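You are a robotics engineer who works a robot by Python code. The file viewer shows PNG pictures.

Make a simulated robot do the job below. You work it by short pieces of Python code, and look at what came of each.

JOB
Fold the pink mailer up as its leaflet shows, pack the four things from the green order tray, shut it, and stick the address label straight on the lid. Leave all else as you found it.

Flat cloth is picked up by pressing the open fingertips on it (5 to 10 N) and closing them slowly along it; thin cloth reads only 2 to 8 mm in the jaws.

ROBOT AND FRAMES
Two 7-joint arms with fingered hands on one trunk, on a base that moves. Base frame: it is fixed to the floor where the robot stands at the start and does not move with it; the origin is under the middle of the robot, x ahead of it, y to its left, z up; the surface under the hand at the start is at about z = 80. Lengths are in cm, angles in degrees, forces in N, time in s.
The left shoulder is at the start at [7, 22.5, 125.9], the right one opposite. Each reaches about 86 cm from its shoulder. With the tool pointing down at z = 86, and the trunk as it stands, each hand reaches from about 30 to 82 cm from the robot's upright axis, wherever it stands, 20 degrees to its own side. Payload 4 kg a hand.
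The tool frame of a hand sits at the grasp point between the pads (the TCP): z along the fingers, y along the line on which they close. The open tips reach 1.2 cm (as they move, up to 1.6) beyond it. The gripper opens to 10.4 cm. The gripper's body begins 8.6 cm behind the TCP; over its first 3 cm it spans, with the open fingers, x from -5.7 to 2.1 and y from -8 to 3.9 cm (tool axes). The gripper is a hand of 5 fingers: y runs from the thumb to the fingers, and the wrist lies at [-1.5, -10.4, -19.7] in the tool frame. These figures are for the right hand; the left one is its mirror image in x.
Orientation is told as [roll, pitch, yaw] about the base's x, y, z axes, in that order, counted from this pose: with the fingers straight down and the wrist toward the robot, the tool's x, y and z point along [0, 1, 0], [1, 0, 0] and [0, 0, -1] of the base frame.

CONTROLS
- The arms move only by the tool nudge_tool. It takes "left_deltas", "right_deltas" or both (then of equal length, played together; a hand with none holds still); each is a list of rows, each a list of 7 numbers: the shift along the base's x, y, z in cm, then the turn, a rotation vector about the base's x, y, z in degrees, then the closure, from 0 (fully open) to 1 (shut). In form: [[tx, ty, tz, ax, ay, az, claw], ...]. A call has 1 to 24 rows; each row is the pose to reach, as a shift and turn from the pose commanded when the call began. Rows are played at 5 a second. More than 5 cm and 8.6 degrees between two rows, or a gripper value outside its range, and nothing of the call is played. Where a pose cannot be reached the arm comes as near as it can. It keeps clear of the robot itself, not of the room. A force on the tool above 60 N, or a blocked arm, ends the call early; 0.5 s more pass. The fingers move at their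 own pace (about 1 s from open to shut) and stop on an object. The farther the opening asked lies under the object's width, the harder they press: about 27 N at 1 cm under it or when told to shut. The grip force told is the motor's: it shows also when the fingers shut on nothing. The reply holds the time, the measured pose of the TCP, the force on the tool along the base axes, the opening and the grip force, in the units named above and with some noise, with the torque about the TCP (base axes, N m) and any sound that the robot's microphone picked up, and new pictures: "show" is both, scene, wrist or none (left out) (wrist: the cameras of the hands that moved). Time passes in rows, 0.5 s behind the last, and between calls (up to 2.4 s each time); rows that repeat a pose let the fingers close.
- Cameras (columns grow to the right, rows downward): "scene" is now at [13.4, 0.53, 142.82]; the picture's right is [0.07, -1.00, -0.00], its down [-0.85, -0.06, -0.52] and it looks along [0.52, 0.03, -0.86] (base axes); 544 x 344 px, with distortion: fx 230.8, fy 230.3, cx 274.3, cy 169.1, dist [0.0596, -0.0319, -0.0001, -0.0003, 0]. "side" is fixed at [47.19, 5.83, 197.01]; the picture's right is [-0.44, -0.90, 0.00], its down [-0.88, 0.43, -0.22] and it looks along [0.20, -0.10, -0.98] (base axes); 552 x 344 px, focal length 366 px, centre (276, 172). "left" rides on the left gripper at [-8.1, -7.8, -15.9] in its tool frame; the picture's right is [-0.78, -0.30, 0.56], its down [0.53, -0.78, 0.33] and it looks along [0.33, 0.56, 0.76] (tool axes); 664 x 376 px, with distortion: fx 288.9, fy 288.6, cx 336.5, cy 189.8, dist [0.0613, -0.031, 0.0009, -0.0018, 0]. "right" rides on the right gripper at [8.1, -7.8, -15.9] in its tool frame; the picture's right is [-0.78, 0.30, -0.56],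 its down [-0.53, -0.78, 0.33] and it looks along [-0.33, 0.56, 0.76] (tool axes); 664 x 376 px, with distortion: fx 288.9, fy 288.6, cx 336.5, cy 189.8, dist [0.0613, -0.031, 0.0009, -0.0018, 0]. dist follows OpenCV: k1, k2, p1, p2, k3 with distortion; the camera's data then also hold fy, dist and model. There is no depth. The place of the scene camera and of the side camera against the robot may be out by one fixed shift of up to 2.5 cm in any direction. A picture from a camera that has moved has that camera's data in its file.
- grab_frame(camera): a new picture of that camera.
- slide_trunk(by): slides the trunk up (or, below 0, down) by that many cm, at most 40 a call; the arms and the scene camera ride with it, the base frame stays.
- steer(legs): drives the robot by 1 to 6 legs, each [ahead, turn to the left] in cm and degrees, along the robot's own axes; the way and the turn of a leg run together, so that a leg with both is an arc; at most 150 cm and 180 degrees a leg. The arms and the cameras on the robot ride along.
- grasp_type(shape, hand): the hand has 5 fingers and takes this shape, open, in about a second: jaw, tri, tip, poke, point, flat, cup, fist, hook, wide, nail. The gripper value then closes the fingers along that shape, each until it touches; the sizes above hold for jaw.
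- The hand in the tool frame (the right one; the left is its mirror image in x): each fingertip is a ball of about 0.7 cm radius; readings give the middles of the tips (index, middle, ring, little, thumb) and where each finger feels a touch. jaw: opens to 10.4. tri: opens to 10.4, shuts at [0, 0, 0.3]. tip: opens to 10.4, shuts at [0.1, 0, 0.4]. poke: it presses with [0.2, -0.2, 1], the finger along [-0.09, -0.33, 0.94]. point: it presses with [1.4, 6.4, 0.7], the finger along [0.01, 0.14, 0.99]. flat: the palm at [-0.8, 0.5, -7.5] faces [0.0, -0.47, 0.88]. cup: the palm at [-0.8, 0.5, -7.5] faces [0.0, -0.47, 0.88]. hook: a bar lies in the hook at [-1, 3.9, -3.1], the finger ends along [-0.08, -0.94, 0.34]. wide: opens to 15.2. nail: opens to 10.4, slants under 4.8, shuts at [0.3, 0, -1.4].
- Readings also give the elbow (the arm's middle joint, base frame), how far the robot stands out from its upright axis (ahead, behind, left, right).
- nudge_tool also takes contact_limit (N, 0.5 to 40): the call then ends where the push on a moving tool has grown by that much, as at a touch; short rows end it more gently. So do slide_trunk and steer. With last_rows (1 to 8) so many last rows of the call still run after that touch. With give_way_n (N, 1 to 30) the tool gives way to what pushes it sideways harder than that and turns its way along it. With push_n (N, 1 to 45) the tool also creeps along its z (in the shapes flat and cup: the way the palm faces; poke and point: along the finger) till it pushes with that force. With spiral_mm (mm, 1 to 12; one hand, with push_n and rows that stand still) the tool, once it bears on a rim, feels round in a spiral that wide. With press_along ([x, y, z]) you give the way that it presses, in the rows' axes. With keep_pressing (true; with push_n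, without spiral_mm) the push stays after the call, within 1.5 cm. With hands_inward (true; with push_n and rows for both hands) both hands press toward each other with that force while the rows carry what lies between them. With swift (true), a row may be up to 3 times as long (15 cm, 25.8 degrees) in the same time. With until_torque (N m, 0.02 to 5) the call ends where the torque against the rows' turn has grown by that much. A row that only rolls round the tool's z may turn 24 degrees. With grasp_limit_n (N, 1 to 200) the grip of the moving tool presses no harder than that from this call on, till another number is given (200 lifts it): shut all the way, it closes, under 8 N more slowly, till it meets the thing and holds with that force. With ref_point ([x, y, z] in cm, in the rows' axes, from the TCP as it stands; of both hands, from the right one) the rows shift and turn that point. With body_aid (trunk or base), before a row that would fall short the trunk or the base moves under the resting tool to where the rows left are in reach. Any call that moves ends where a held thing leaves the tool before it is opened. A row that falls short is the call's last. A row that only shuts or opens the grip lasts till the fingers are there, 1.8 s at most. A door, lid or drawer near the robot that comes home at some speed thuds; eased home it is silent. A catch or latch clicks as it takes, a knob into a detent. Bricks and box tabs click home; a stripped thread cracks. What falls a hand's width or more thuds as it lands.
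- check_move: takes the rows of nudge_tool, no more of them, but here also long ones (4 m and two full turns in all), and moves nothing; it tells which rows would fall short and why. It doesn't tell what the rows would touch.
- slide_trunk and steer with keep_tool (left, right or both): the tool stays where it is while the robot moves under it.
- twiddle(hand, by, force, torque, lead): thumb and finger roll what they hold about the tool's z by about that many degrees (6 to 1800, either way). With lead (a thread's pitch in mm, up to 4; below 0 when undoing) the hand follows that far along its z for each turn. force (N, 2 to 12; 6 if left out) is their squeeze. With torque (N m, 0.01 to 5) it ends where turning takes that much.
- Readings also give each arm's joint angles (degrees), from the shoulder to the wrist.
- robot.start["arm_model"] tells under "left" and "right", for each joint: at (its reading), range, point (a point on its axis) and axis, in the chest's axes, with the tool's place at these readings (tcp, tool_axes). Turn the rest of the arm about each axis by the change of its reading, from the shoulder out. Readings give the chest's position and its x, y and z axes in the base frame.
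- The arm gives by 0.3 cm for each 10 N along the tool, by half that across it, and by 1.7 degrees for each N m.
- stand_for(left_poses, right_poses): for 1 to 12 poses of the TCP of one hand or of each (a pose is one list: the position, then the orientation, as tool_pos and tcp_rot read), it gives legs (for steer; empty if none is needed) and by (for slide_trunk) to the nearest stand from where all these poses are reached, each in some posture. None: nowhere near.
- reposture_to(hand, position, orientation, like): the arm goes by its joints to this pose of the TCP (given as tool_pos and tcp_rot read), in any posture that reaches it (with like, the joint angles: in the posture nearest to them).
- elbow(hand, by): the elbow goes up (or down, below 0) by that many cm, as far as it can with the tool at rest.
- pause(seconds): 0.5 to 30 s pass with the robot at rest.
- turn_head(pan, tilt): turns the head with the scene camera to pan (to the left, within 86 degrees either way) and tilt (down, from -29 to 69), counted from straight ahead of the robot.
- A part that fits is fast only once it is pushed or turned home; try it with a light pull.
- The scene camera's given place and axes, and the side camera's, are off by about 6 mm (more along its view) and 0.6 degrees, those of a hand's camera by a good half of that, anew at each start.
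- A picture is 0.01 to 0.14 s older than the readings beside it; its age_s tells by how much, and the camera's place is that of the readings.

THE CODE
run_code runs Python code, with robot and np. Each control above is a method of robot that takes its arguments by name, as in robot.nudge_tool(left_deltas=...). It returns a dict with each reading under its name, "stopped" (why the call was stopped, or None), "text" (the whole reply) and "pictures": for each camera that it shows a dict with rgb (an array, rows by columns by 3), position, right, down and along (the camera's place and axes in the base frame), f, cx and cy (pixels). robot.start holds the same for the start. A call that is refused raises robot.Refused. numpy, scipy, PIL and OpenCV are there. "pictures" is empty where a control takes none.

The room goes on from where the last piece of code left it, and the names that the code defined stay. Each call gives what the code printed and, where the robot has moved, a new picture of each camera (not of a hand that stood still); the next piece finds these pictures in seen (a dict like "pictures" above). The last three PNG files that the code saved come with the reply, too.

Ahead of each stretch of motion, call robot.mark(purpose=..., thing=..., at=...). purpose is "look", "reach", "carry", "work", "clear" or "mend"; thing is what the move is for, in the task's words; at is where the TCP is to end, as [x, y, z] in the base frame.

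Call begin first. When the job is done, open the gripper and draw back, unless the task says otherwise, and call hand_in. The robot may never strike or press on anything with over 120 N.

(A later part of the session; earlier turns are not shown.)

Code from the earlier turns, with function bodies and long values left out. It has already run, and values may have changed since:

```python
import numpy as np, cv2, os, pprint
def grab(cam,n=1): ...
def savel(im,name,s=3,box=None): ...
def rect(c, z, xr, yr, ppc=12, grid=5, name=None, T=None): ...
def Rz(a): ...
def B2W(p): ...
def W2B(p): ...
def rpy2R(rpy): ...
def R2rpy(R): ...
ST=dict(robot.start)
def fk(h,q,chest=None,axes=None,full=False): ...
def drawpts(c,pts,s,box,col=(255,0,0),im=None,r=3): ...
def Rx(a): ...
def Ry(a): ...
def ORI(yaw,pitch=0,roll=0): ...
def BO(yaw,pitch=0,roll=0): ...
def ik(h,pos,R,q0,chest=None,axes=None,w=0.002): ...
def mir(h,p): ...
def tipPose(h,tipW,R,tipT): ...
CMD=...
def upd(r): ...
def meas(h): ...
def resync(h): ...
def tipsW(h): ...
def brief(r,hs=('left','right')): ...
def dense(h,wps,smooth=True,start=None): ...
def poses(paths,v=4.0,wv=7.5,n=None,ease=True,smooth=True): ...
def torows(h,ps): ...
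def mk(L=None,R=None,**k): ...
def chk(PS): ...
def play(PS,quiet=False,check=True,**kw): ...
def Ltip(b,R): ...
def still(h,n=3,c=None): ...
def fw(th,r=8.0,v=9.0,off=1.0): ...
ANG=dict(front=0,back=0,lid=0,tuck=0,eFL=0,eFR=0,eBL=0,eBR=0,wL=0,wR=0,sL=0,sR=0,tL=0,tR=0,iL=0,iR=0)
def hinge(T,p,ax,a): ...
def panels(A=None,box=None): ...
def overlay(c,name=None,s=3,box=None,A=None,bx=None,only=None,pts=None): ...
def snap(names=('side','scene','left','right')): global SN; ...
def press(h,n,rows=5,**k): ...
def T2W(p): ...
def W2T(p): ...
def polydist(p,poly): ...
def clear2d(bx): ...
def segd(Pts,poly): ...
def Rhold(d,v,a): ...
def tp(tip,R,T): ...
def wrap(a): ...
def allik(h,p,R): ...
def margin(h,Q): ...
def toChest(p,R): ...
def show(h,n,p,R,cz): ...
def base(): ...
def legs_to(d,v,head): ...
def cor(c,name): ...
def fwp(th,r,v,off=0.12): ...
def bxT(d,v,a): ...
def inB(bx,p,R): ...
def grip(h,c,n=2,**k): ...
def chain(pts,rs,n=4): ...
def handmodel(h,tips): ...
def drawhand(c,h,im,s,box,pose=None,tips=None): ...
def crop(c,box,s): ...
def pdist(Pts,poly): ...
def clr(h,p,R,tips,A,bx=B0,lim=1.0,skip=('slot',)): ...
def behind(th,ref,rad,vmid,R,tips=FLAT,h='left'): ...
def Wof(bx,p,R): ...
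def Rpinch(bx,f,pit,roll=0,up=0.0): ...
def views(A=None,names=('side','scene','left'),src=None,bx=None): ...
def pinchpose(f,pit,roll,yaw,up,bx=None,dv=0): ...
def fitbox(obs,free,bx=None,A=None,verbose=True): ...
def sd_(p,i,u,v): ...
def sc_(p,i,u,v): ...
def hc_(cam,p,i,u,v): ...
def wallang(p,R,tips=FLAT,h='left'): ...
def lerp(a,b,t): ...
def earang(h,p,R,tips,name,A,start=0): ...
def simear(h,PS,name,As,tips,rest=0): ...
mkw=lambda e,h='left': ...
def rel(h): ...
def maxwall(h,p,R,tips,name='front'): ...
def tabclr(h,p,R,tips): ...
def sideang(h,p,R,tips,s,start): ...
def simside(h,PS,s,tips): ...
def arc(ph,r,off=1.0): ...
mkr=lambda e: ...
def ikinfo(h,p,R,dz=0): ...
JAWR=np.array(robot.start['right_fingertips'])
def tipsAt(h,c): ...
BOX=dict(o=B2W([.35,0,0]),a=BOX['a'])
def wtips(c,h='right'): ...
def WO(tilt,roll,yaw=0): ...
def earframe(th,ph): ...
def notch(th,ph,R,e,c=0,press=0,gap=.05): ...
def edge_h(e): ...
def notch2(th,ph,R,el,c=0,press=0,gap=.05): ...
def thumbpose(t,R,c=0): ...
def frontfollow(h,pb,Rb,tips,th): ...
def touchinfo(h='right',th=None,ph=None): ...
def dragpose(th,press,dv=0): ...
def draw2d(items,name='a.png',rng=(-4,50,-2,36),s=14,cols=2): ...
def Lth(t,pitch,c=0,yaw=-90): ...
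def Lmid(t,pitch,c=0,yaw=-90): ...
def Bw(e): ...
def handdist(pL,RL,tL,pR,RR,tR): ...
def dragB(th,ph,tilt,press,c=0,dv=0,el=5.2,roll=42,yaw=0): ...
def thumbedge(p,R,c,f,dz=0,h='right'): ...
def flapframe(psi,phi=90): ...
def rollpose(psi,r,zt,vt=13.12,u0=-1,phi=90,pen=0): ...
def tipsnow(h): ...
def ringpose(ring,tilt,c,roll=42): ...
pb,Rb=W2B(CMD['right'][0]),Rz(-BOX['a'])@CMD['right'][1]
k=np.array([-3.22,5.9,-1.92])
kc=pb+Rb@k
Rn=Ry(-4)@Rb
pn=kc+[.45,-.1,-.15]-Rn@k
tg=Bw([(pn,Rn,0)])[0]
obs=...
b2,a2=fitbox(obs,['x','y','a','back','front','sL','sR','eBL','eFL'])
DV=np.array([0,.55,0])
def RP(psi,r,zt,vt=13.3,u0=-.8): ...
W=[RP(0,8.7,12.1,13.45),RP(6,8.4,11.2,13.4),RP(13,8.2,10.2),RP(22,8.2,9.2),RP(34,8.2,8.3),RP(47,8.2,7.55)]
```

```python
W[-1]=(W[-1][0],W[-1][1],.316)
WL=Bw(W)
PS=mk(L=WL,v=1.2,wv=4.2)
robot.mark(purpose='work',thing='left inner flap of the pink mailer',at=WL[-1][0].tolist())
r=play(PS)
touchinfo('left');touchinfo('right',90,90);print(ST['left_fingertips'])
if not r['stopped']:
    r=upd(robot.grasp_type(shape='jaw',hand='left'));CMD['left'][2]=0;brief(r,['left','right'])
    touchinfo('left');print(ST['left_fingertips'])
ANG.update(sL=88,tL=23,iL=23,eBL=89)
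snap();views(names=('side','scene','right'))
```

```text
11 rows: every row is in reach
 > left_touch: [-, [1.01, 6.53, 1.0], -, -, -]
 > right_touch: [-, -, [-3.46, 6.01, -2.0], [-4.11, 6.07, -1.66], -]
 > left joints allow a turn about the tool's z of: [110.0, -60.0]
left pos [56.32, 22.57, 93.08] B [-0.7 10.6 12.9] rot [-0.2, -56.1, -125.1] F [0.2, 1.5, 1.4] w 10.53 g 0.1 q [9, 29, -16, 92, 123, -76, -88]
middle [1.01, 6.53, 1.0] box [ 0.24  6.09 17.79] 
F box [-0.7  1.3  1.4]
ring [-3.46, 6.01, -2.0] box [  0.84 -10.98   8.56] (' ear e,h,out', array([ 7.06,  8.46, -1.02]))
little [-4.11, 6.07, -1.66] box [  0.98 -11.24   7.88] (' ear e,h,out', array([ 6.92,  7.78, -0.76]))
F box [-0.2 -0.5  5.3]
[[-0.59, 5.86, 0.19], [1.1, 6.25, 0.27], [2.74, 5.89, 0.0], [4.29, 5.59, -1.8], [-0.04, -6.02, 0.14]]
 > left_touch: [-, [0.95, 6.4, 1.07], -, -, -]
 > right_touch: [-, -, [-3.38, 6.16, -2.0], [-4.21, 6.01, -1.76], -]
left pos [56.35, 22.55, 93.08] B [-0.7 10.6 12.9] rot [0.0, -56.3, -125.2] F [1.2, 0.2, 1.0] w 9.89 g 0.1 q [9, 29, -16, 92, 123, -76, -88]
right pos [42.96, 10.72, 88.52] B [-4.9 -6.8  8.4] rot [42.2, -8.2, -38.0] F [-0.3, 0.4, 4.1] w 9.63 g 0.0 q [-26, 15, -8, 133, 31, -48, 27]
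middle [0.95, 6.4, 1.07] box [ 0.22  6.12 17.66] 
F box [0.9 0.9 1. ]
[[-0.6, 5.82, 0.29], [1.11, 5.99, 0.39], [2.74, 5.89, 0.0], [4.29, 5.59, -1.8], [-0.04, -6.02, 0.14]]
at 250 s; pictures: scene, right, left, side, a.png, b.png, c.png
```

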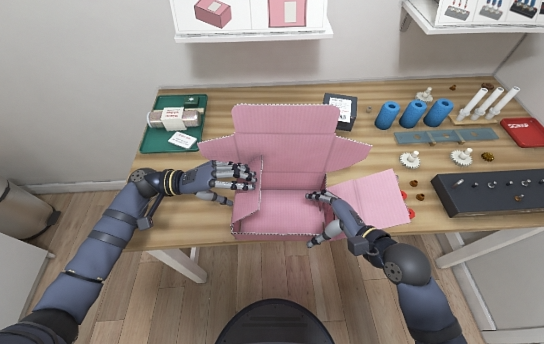

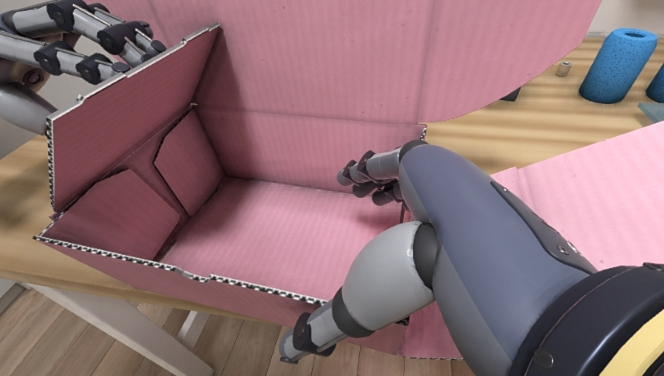

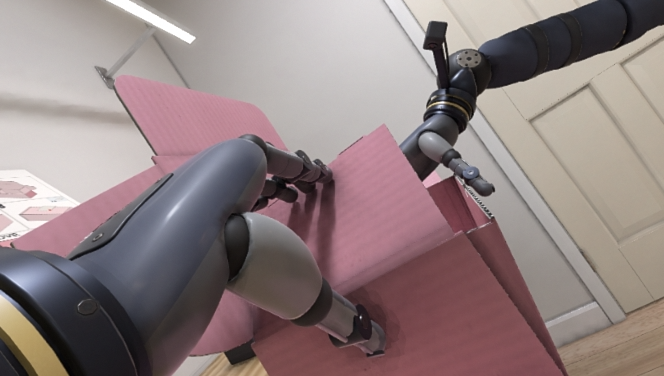

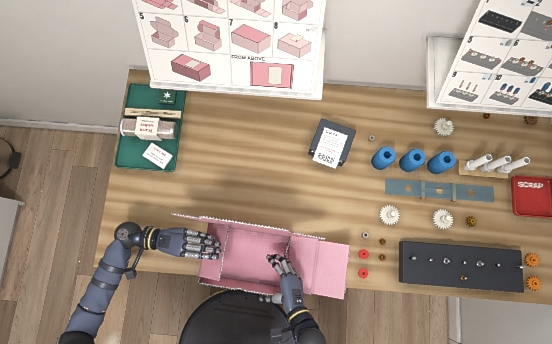

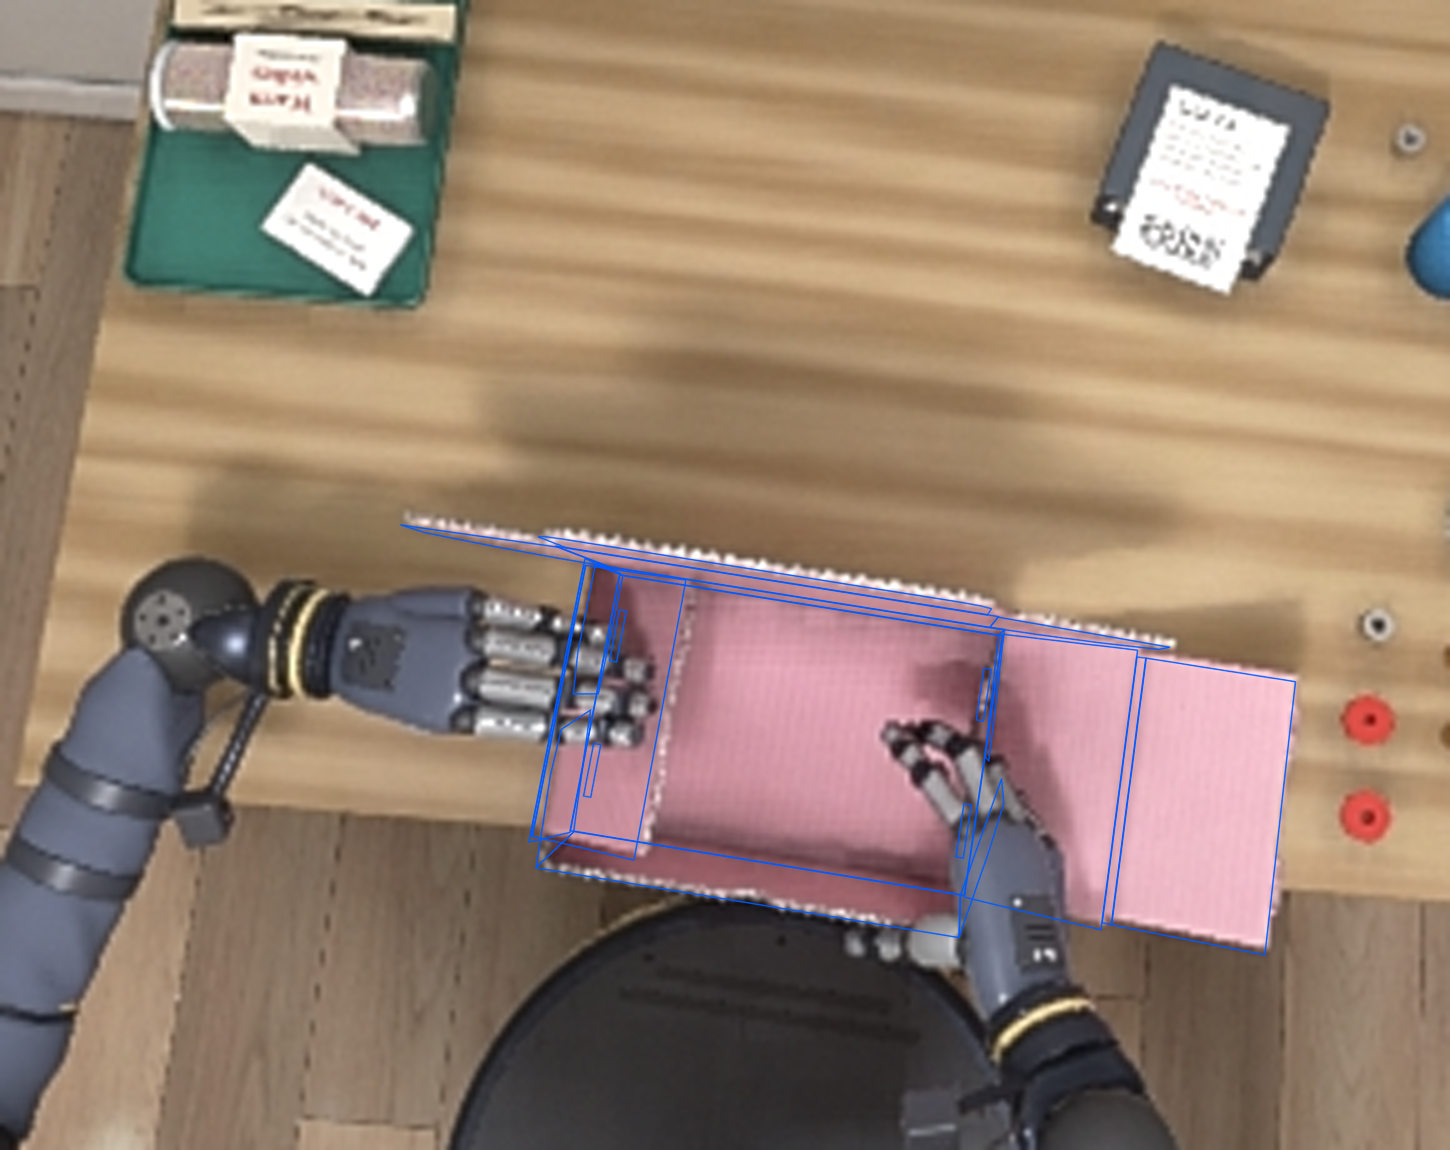

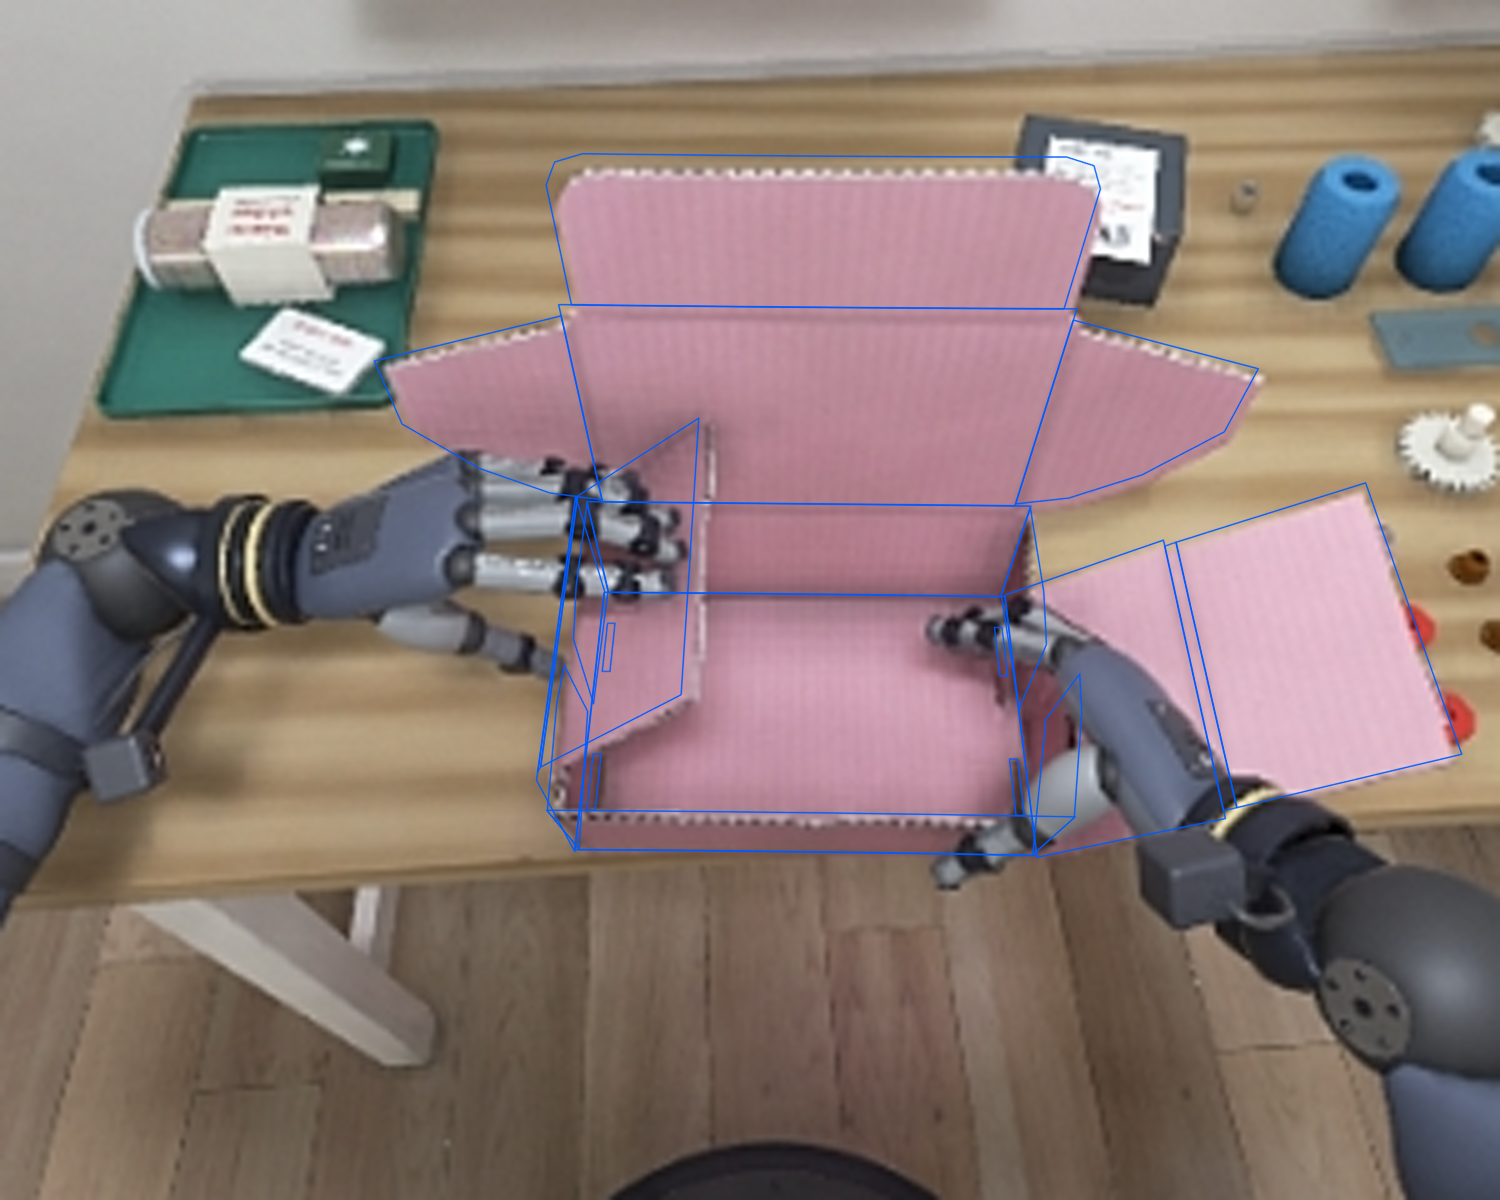

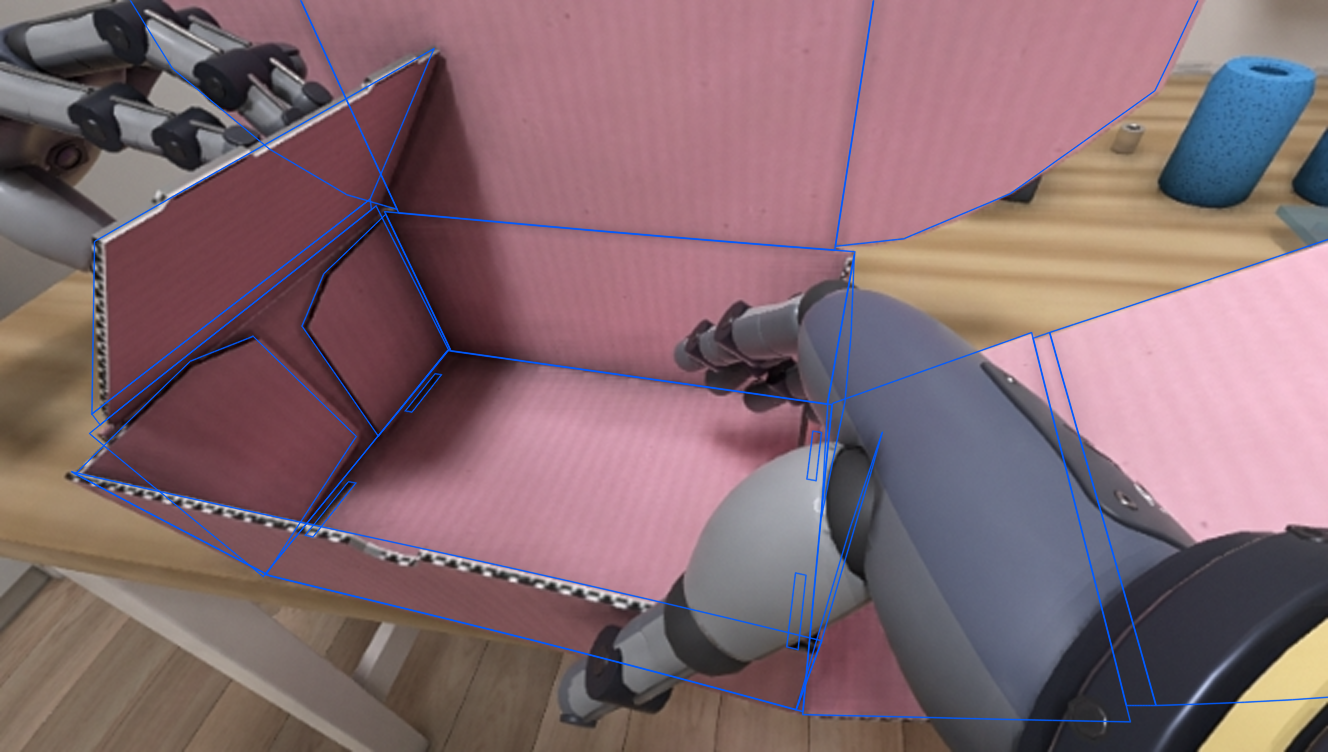

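```python
def RJ(psi,r,pitch,cj,u0=-.8,dv=.35):
    "left jaw pose with middle tip on flap"
    a,d,n=flapframe(psi);tip=a+d*r+n*.86;tip[0]=u0+1.05;R=ORI(-90,pitch);T=tipsAt('left',cj)
    return (tip+[0,dv,0]-R@T[1],R,cj)
W=[RJ(60,8.4,48,0),RJ(75,8.5,40,0),RJ(90,8.6,33,0),RJ(103,8.6,27,0)]
for (p,R,c),psi in zip(W,(60,75,90,103)):
    T=tipsAt('left',c);print(p.round(1),(T@R.T+p)[[1,4]].round(1).tolist(),clr('left',p-[0,.45,0],R,T,{'sL':90,'tL':psi/2,'iL':psi/2,'eBL':90,'eFL':90},lim=1.))
WL=Bw(W)
PS=mk(L=WL,v=1.3,wv=4.5)
robot.mark(purpose='work',thing='left inner flap of the pink mailer',at=WL[-1][0].tolist())
r=play(PS)
touchinfo('left');touchinfo('right',90,90);print(ST['left_fingertips'])
ANG.update(sL=88,tL=51,iL=51)
snap();views(names=('side','left','right'))
```

```text
[-0.8  9.7 11.7] [[0.2, 5.4, 15.9], [-0.8, 13.5, 7.3]] {'eFL': (0.2, 'thumb'), 'eBL': (0.7, 'thumb'), 'sL': (-0.2, 'thumb'), 'iL': (-0.3, 'middle')}
[-0.8  9.  10.4] [[0.2, 4.2, 13.9], [-0.8, 13.4, 6.5]] {'eFL': (0.1, 'thumb'), 'eBL': (0.6, 'thumb'), 'sL': (-0.2, 'thumb'), 'tL': (1.0, 'thumb'), 'iL': (-0.3, 'middle')}
[-0.8  8.7  8.7] [[0.2, 3.5, 11.7], [-0.8, 13.5, 5.4]] {'eFL': (0.2, 'thumb'), 'eBL': (0.7, 'thumb'), 'sL': (-0.1, 'thumb'), 'tL': (0.5, 'thumb'), 'iL': (-0.2, 'middle')}
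[-0.8  9.   7.3] [[0.2, 3.5, 9.7], [-0.8, 14.1, 4.5]] {'eFL': (0.8, 'thumb'), 'sL': (0.4, 'thumb'), 'tL': (0.4, 'thumb'), 'iL': (-0.2, 'index')}
8 rows: every row is in reach
 > left_touch: [[-0.66, 5.48, 0.7], [1.1, 5.69, 0.92], -, -, -]
 > right_touch: [-, -, [-3.42, 6.11, -2.06], [-4.09, 5.7, -1.59], -]
 > left joints allow a turn about the tool's z of: [150.0, -140.0]
left pos [55.42, 21.06, 87.78] B [-0.6  8.8  7.6] rot [0.1, -27.6, -125.2] F [-1.0, 0.7, 2.3] w 10.39 g 0.2 q [16, 35, -31, 102, 96, -66, -68]
index [-0.66, 5.48, 0.7] box [-1.31  3.64  9.55] 
middle [1.1, 5.69, 0.92] box [0.45 3.34 9.45] 
F box [-1.2  0.   2.3]
ring [-3.42, 6.11, -2.06] box [  0.97 -11.03   8.44] (' ear e,h,out', array([ 6.93,  8.34, -0.97]))
little [-4.09, 5.7, -1.59] box [  0.66 -11.19   7.59] (' ear e,h,out', array([ 7.24,  7.49, -0.81]))
F box [0. 0. 5.]
[[-0.6, 5.91, 0.19], [1.11, 5.99, 0.39], [2.74, 5.89, 0.0], [4.29, 5.59, -1.8], [-0.04, -6.02, 0.14]]
at 253 s; pictures: scene, left, side, a.png, b.png, c.png
```

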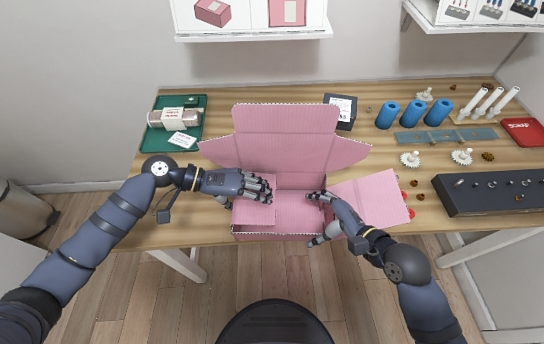

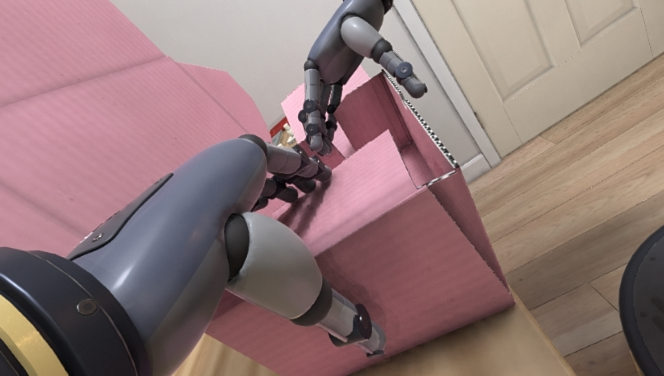

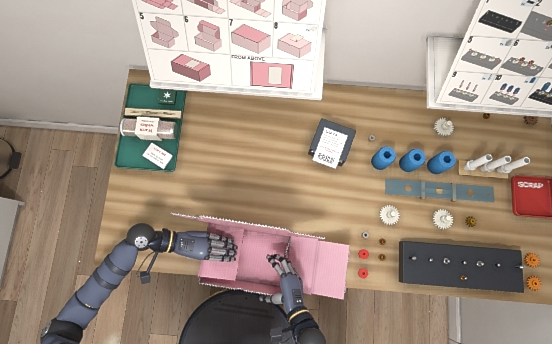

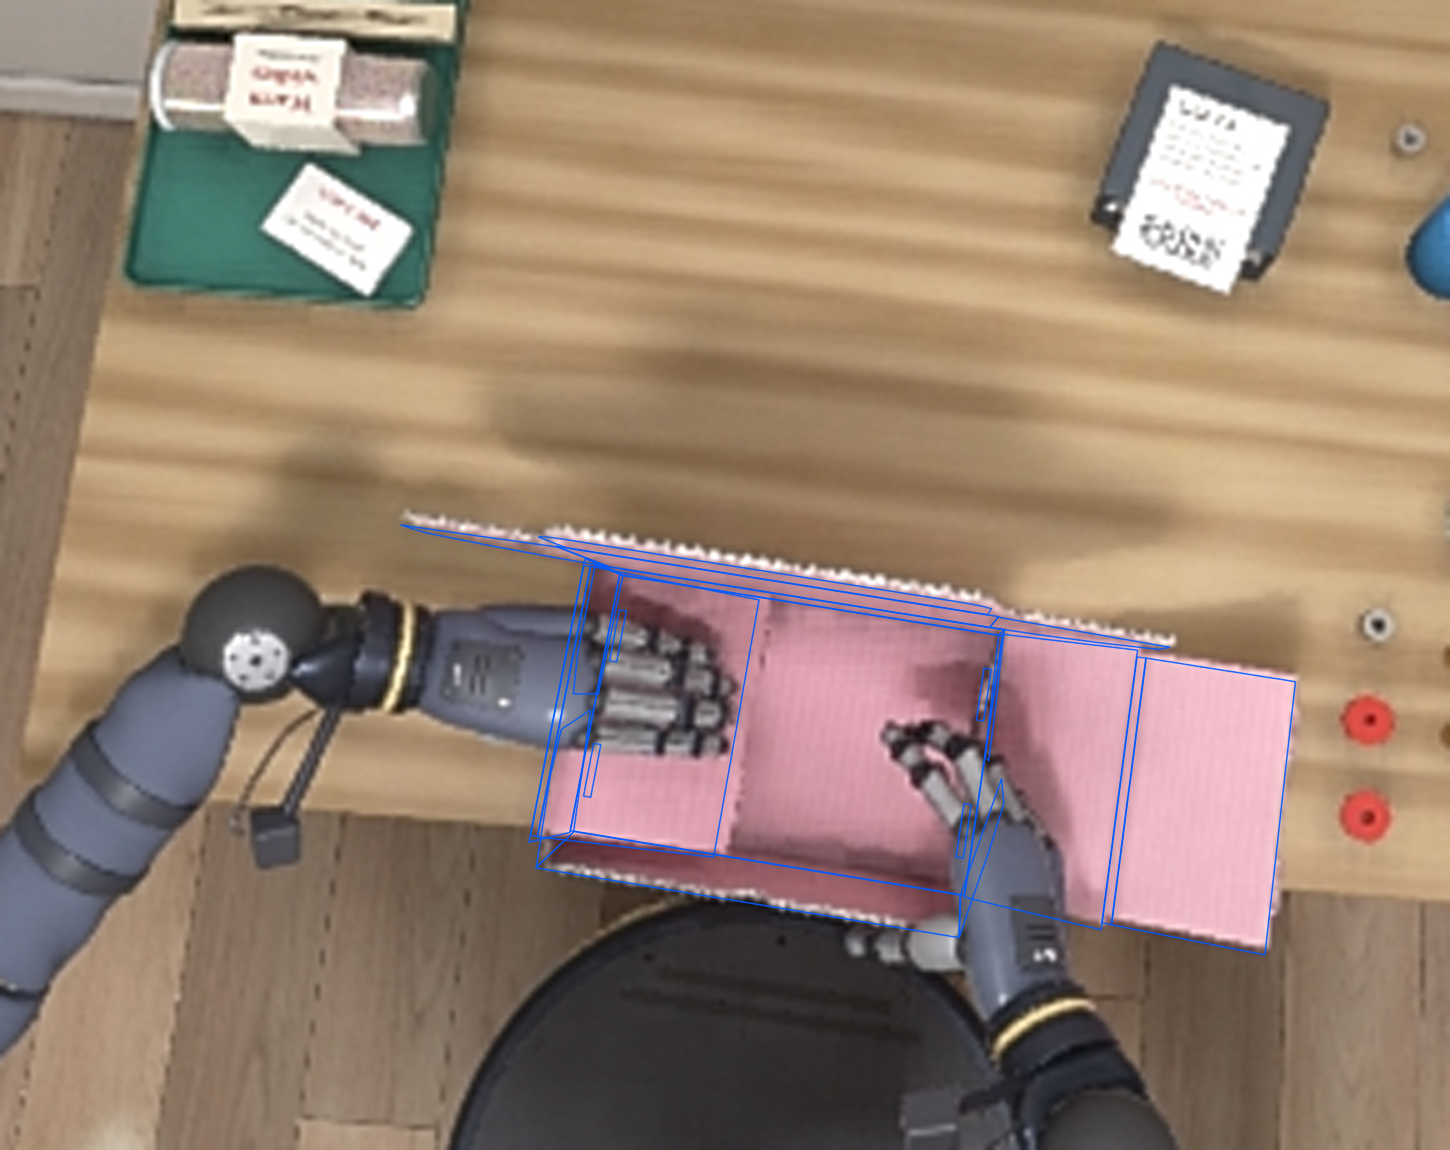

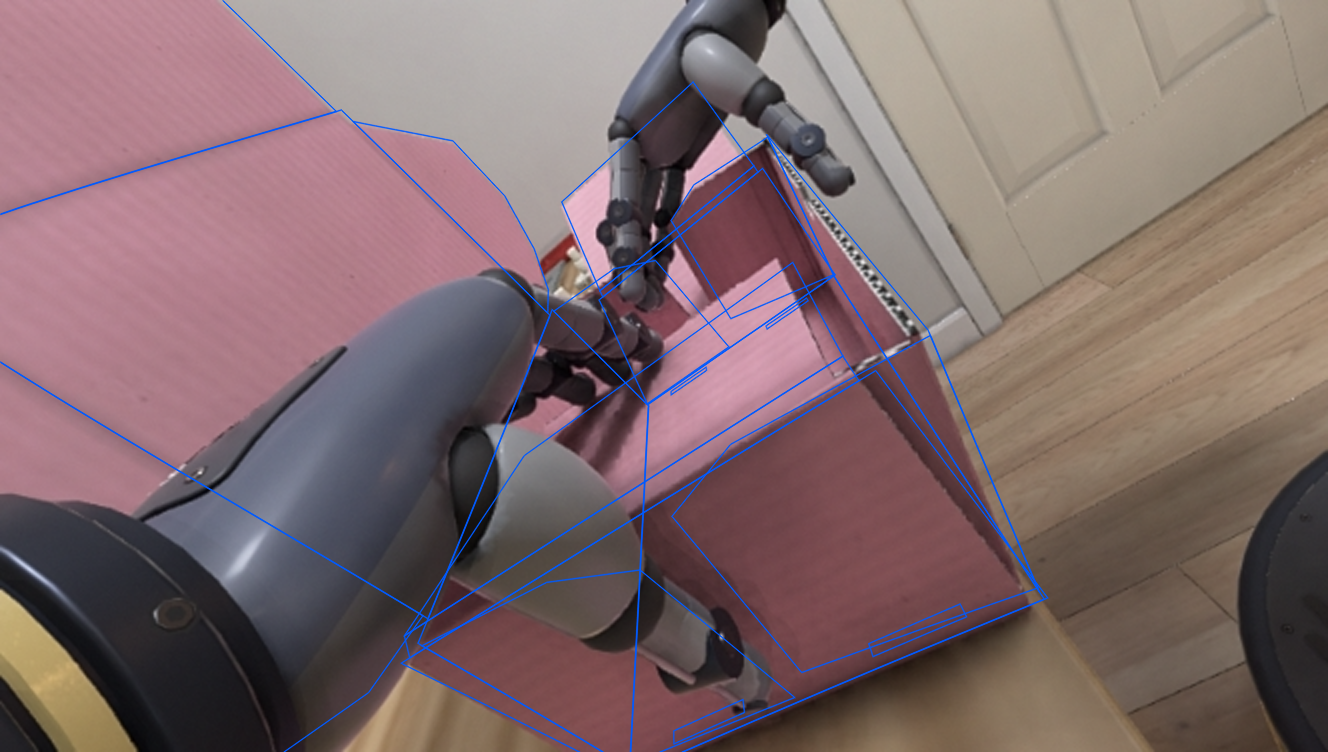

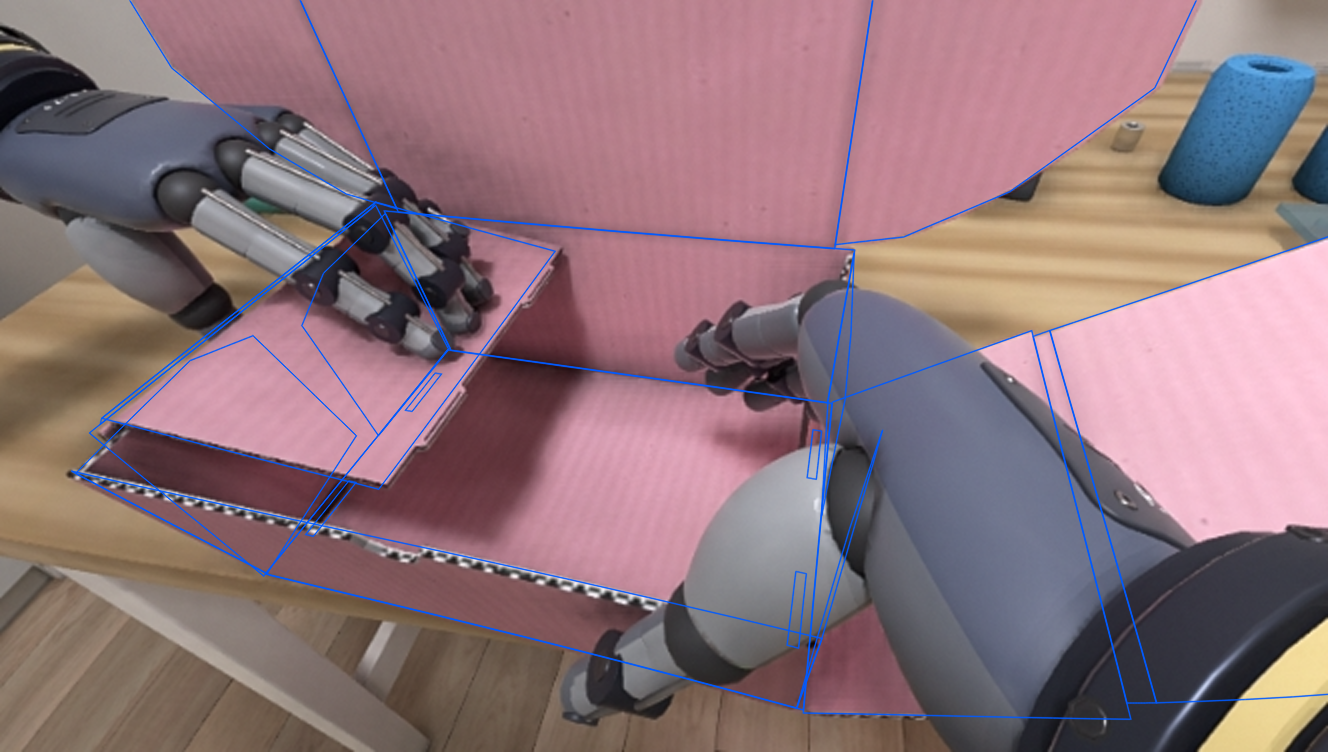

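```python
def RJ2(psi,r,zt,vt,u0=-.8,dv=.3):
    a,d,n=flapframe(psi);tip=a+d*r+n*.86+[0,dv,0];th=np.array([u0,vt,zt]);D=np.linalg.norm((tip-th)[1:])
    cs=np.linspace(0,1,201);Ds=[np.linalg.norm((tipsAt('left',c)[1]-tipsAt('left',c)[4])[1:]) for c in cs];c=float(np.interp(-D,-np.array(Ds),cs))
    w=tipsAt('left',c);dv_=w[1]-w[4]
    pitch=np.degrees(np.arctan2(tip[2]-th[2],th[1]-tip[1])+np.arctan2(dv_[2],dv_[1]));R=ORI(-90,pitch)
    return (th-R@w[4],R,c)
spec=[(113,8.1,4.6,14.1),(124,7.6,4.6,14.1),(135,7.1,4.6,14.0),(146,6.6,4.6,14.0),(157,6.2,4.5,13.9),(168,5.9,4.5,13.7)]
W=[RJ2(*s) for s in spec]+[(np.array([-.8,12.15,4.6]),ORI(-90,7),.9),(np.array([-.8,12.2,4.55]),ORI(-90,7),1)]
for (p,R,c),psi in zip(W,[s[0] for s in spec]+[178,180]):
    T=tipsAt('left',c);print(p.round(1),round(c,2),round(np.degrees(np.arccos(-R[2,2]))),clr('left',p-[0,.4,0],R,T,{'sL':90,'tL':psi/2,'iL':psi/2,'eBL':90,'eFL':90},lim=.6))
WL=Bw(W);WL+=[WL[-1]]*3
robot.mark(purpose='work',thing='left inner flap of the pink mailer (tabs into the slots)',at=WL[-1][0].tolist())
r=play({'left':WL})
print([l for l in r['text'].split('\n') if 'sound' in l.lower() or 'click' in l.lower() or 'heard' in l.lower()])
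touchinfo('left');touchinfo('right',90,90);print(ST['left_fingertips'])
ANG.update(sL=90,tL=90,iL=90)
snap();views(names=('side','left','right'))
```

```text
[-0.8  9.3  6.7] 0.11 22 {'sL': (0.3, 'thumb'), 'tL': (0.3, 'thumb'), 'iL': (-0.2, 'index')}
[-0.8  9.8  6.1] 0.22 17 {'sL': (0.2, 'thumb'), 'tL': (0.2, 'thumb'), 'iL': (-0.2, 'index')}
[-0.9 10.3  5.6] 0.35 13 {'sL': (0.2, 'thumb'), 'tL': (0.2, 'thumb'), 'iL': (-0.2, 'index')}
[-0.9 10.9  5.3] 0.46 10 {'sL': (0.4, 'thumb'), 'tL': (0.4, 'thumb'), 'iL': (-0.3, 'index')}
[-0.9 11.4  5. ] 0.58 9 {'sL': (0.4, 'thumb'), 'iL': (-0.3, 'index')}
[-0.9 11.9  4.9] 0.7 8 {'eFL': (0.4, 'thumb'), 'sL': (0.2, 'thumb'), 'iL': (-0.3, 'index')}
[-0.8 12.2  4.6] 0.9 7 {'eFL': (-0.4, 'thumb'), 'eBL': (0.2, 'middle'), 'sL': (-0.7, 'thumb'), 'tL': (0.4, 'palm'), 'iL': (-0.7, 'index')}
[-0.8 12.2  4.6] 1 7 {'eFL': (-0.7, 'index'), 'eBL': (-0.4, 'ring'), 'sL': (-0.8, 'thumb'), 'tL': (0.3, 'little'), 'iL': (-0.8, 'ring')}
11 rows: every row is in reach
 > left_mean force: [-1.02, -1.65, 3.43]
 > left_touch: [[-0.65, 4.77, 0.73], -, -, -, -]
 > right_mean force: [-0.45, 0.76, 4.69]
 > right_touch: [-, -, [-3.41, 6.19, -1.97], [-4.06, 5.7, -1.53], -]
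 > left joints allow a turn about the tool's z of: [160.0, -150.0]
left pos [57.14, 23.62, 85.12] B [-0.7 11.9  5. ] rot [-0.1, -7.3, -125.0] F [-2.5, -1.8, 3.4] w 9.03 g 5.3 q [23, 38, -39, 106, 79, -70, -54]
[]
index [-0.65, 4.77, 0.73] box [-1.33  7.08  4.85] 
F box [-1.  -2.9  3.4]
ring [-3.41, 6.19, -1.97] box [  0.95 -11.     8.37] (' ear e,h,out', array([ 6.95,  8.27, -1.  ]))
little [-4.06, 5.7, -1.53] box [  0.57 -11.17   7.55] (' ear e,h,out', array([ 7.33,  7.45, -0.83]))
F box [ 0.6 -0.5  4.8]
[[-0.66, 5.18, 0.4], [1.08, 5.42, 0.4], [2.84, 5.12, -0.01], [4.17, 4.79, -1.36], [-0.01, -4.41, 0.53]]
at 261 s; pictures: scene, left, side, a.png, b.png, c.png
```

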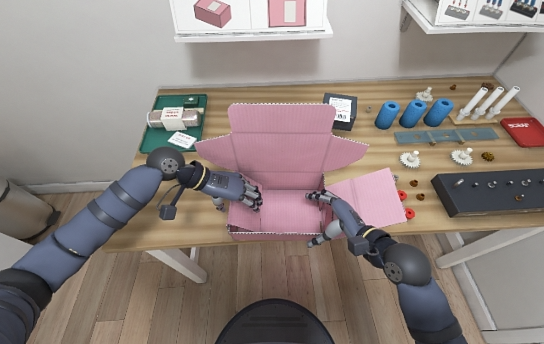

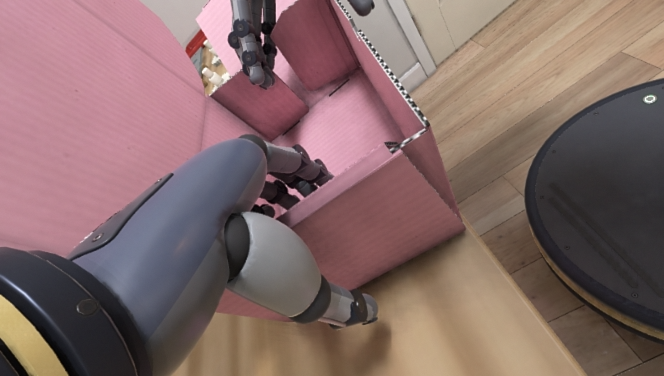

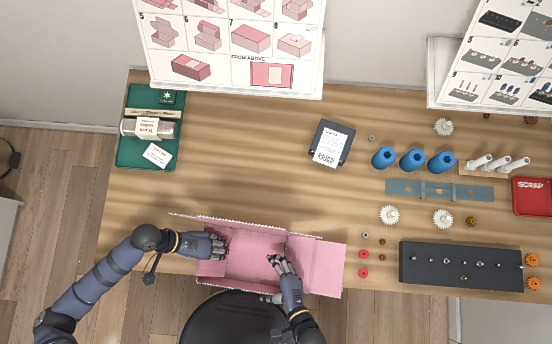

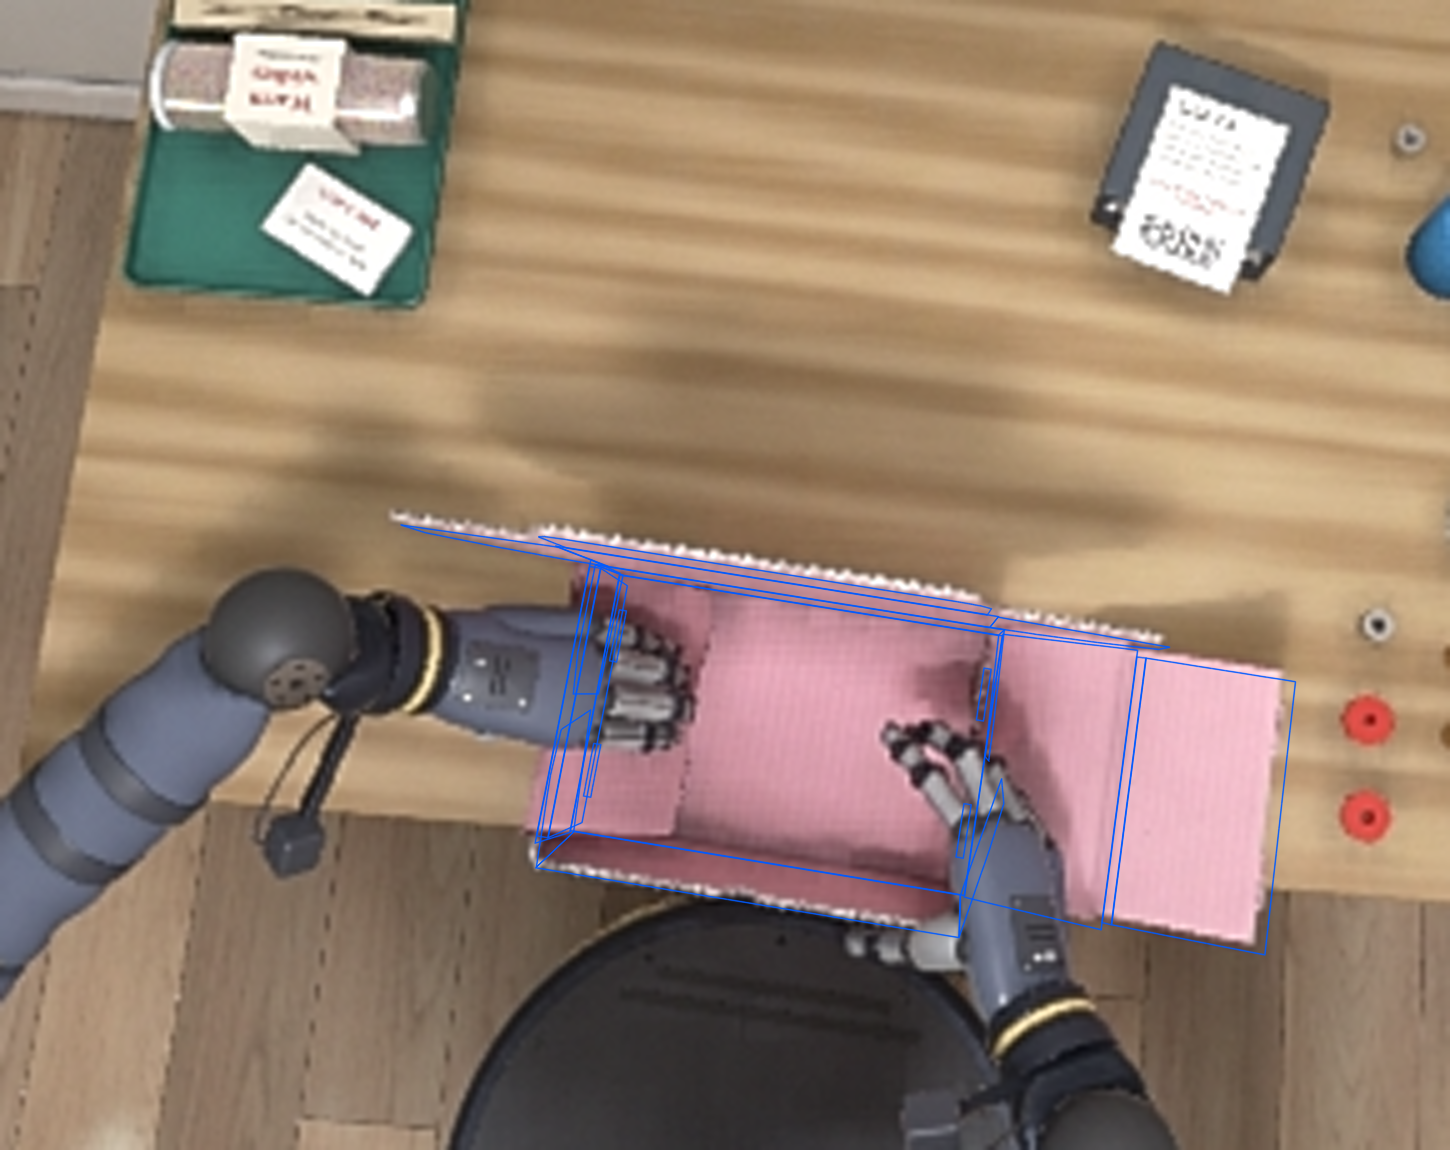

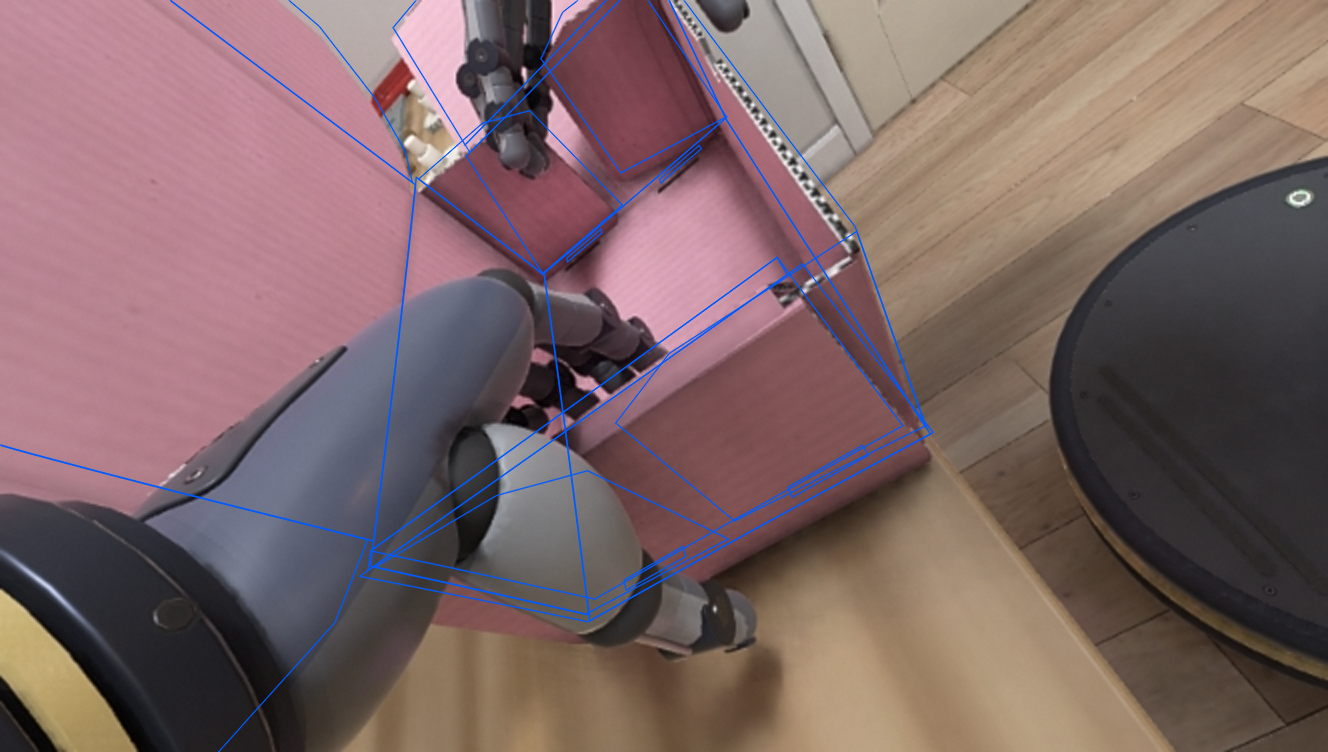

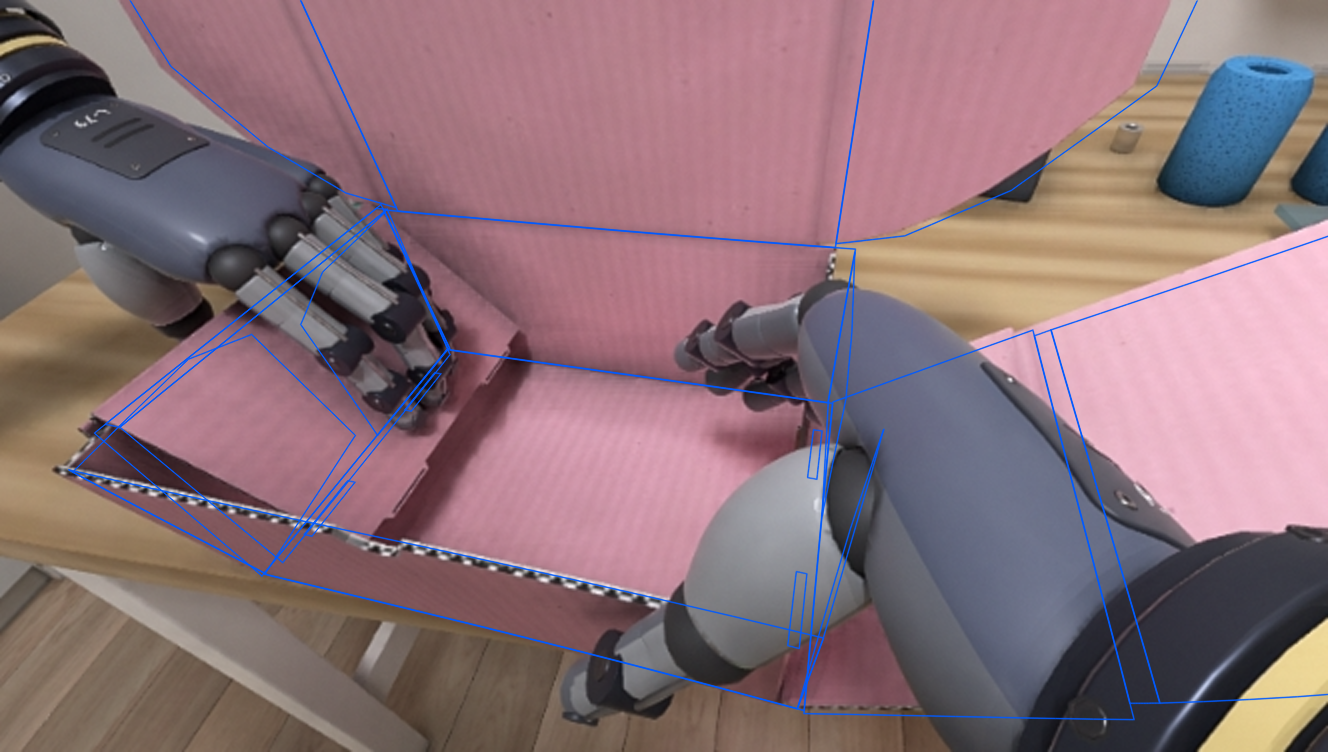

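```python
W=[(np.array([-.8,11.7,4.6]),ORI(-90,10),1),(np.array([-.8,11.25,4.55]),ORI(-90,13),1),(np.array([-.8,11.0,4.5]),ORI(-90,14),1)]
WL=Bw(W)
robot.mark(purpose='work',thing='left inner flap of the pink mailer (tabs into the slots)',at=WL[-1][0].tolist())
r=play({'left':WL})
touchinfo('left');touchinfo('right',90,90);print(ST['left_fingertips'],r['time'])
snap();views({'tL':70,'iL':70},names=('side','left','right'))
```

```text
3 rows: every row is in reach
 > left_touch: [[-0.66, 4.14, 0.86], -, -, -, -]
 > right_touch: [-, -, [-3.39, 6.19, -2.03], [-4.05, 5.66, -1.7], -]
 > left joints allow a turn about the tool's z of: [160.0, -140.0]
left pos [56.43, 22.82, 84.87] B [-0.8 10.8  4.7] rot [0.0, -14.2, -124.9] F [-0.2, -0.4, 0.4] w 8.62 g 4.6 q [20, 37, -36, 104, 85, -67, -60]
index [-0.66, 4.14, 0.86] box [-1.46  6.61  4.9 ] 
F box [ 0.1 -0.4  0.4]
ring [-3.39, 6.19, -2.03] box [  0.95 -10.99   8.39] (' ear e,h,out', array([ 6.95,  8.29, -1.01]))
little [-4.05, 5.66, -1.7] box [  0.51 -11.23   7.64] (' ear e,h,out', array([ 7.39,  7.54, -0.77]))
F box [-2.7 -0.2  4.6]
[[-0.62, 4.6, 0.53], [1.14, 5.13, 0.34], [2.77, 5.02, -0.03], [4.26, 4.66, -1.46], [-0.04, -4.25, 0.54]] 263.5
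at 264 s; pictures: scene, left, side, a.png, b.png, c.png
```

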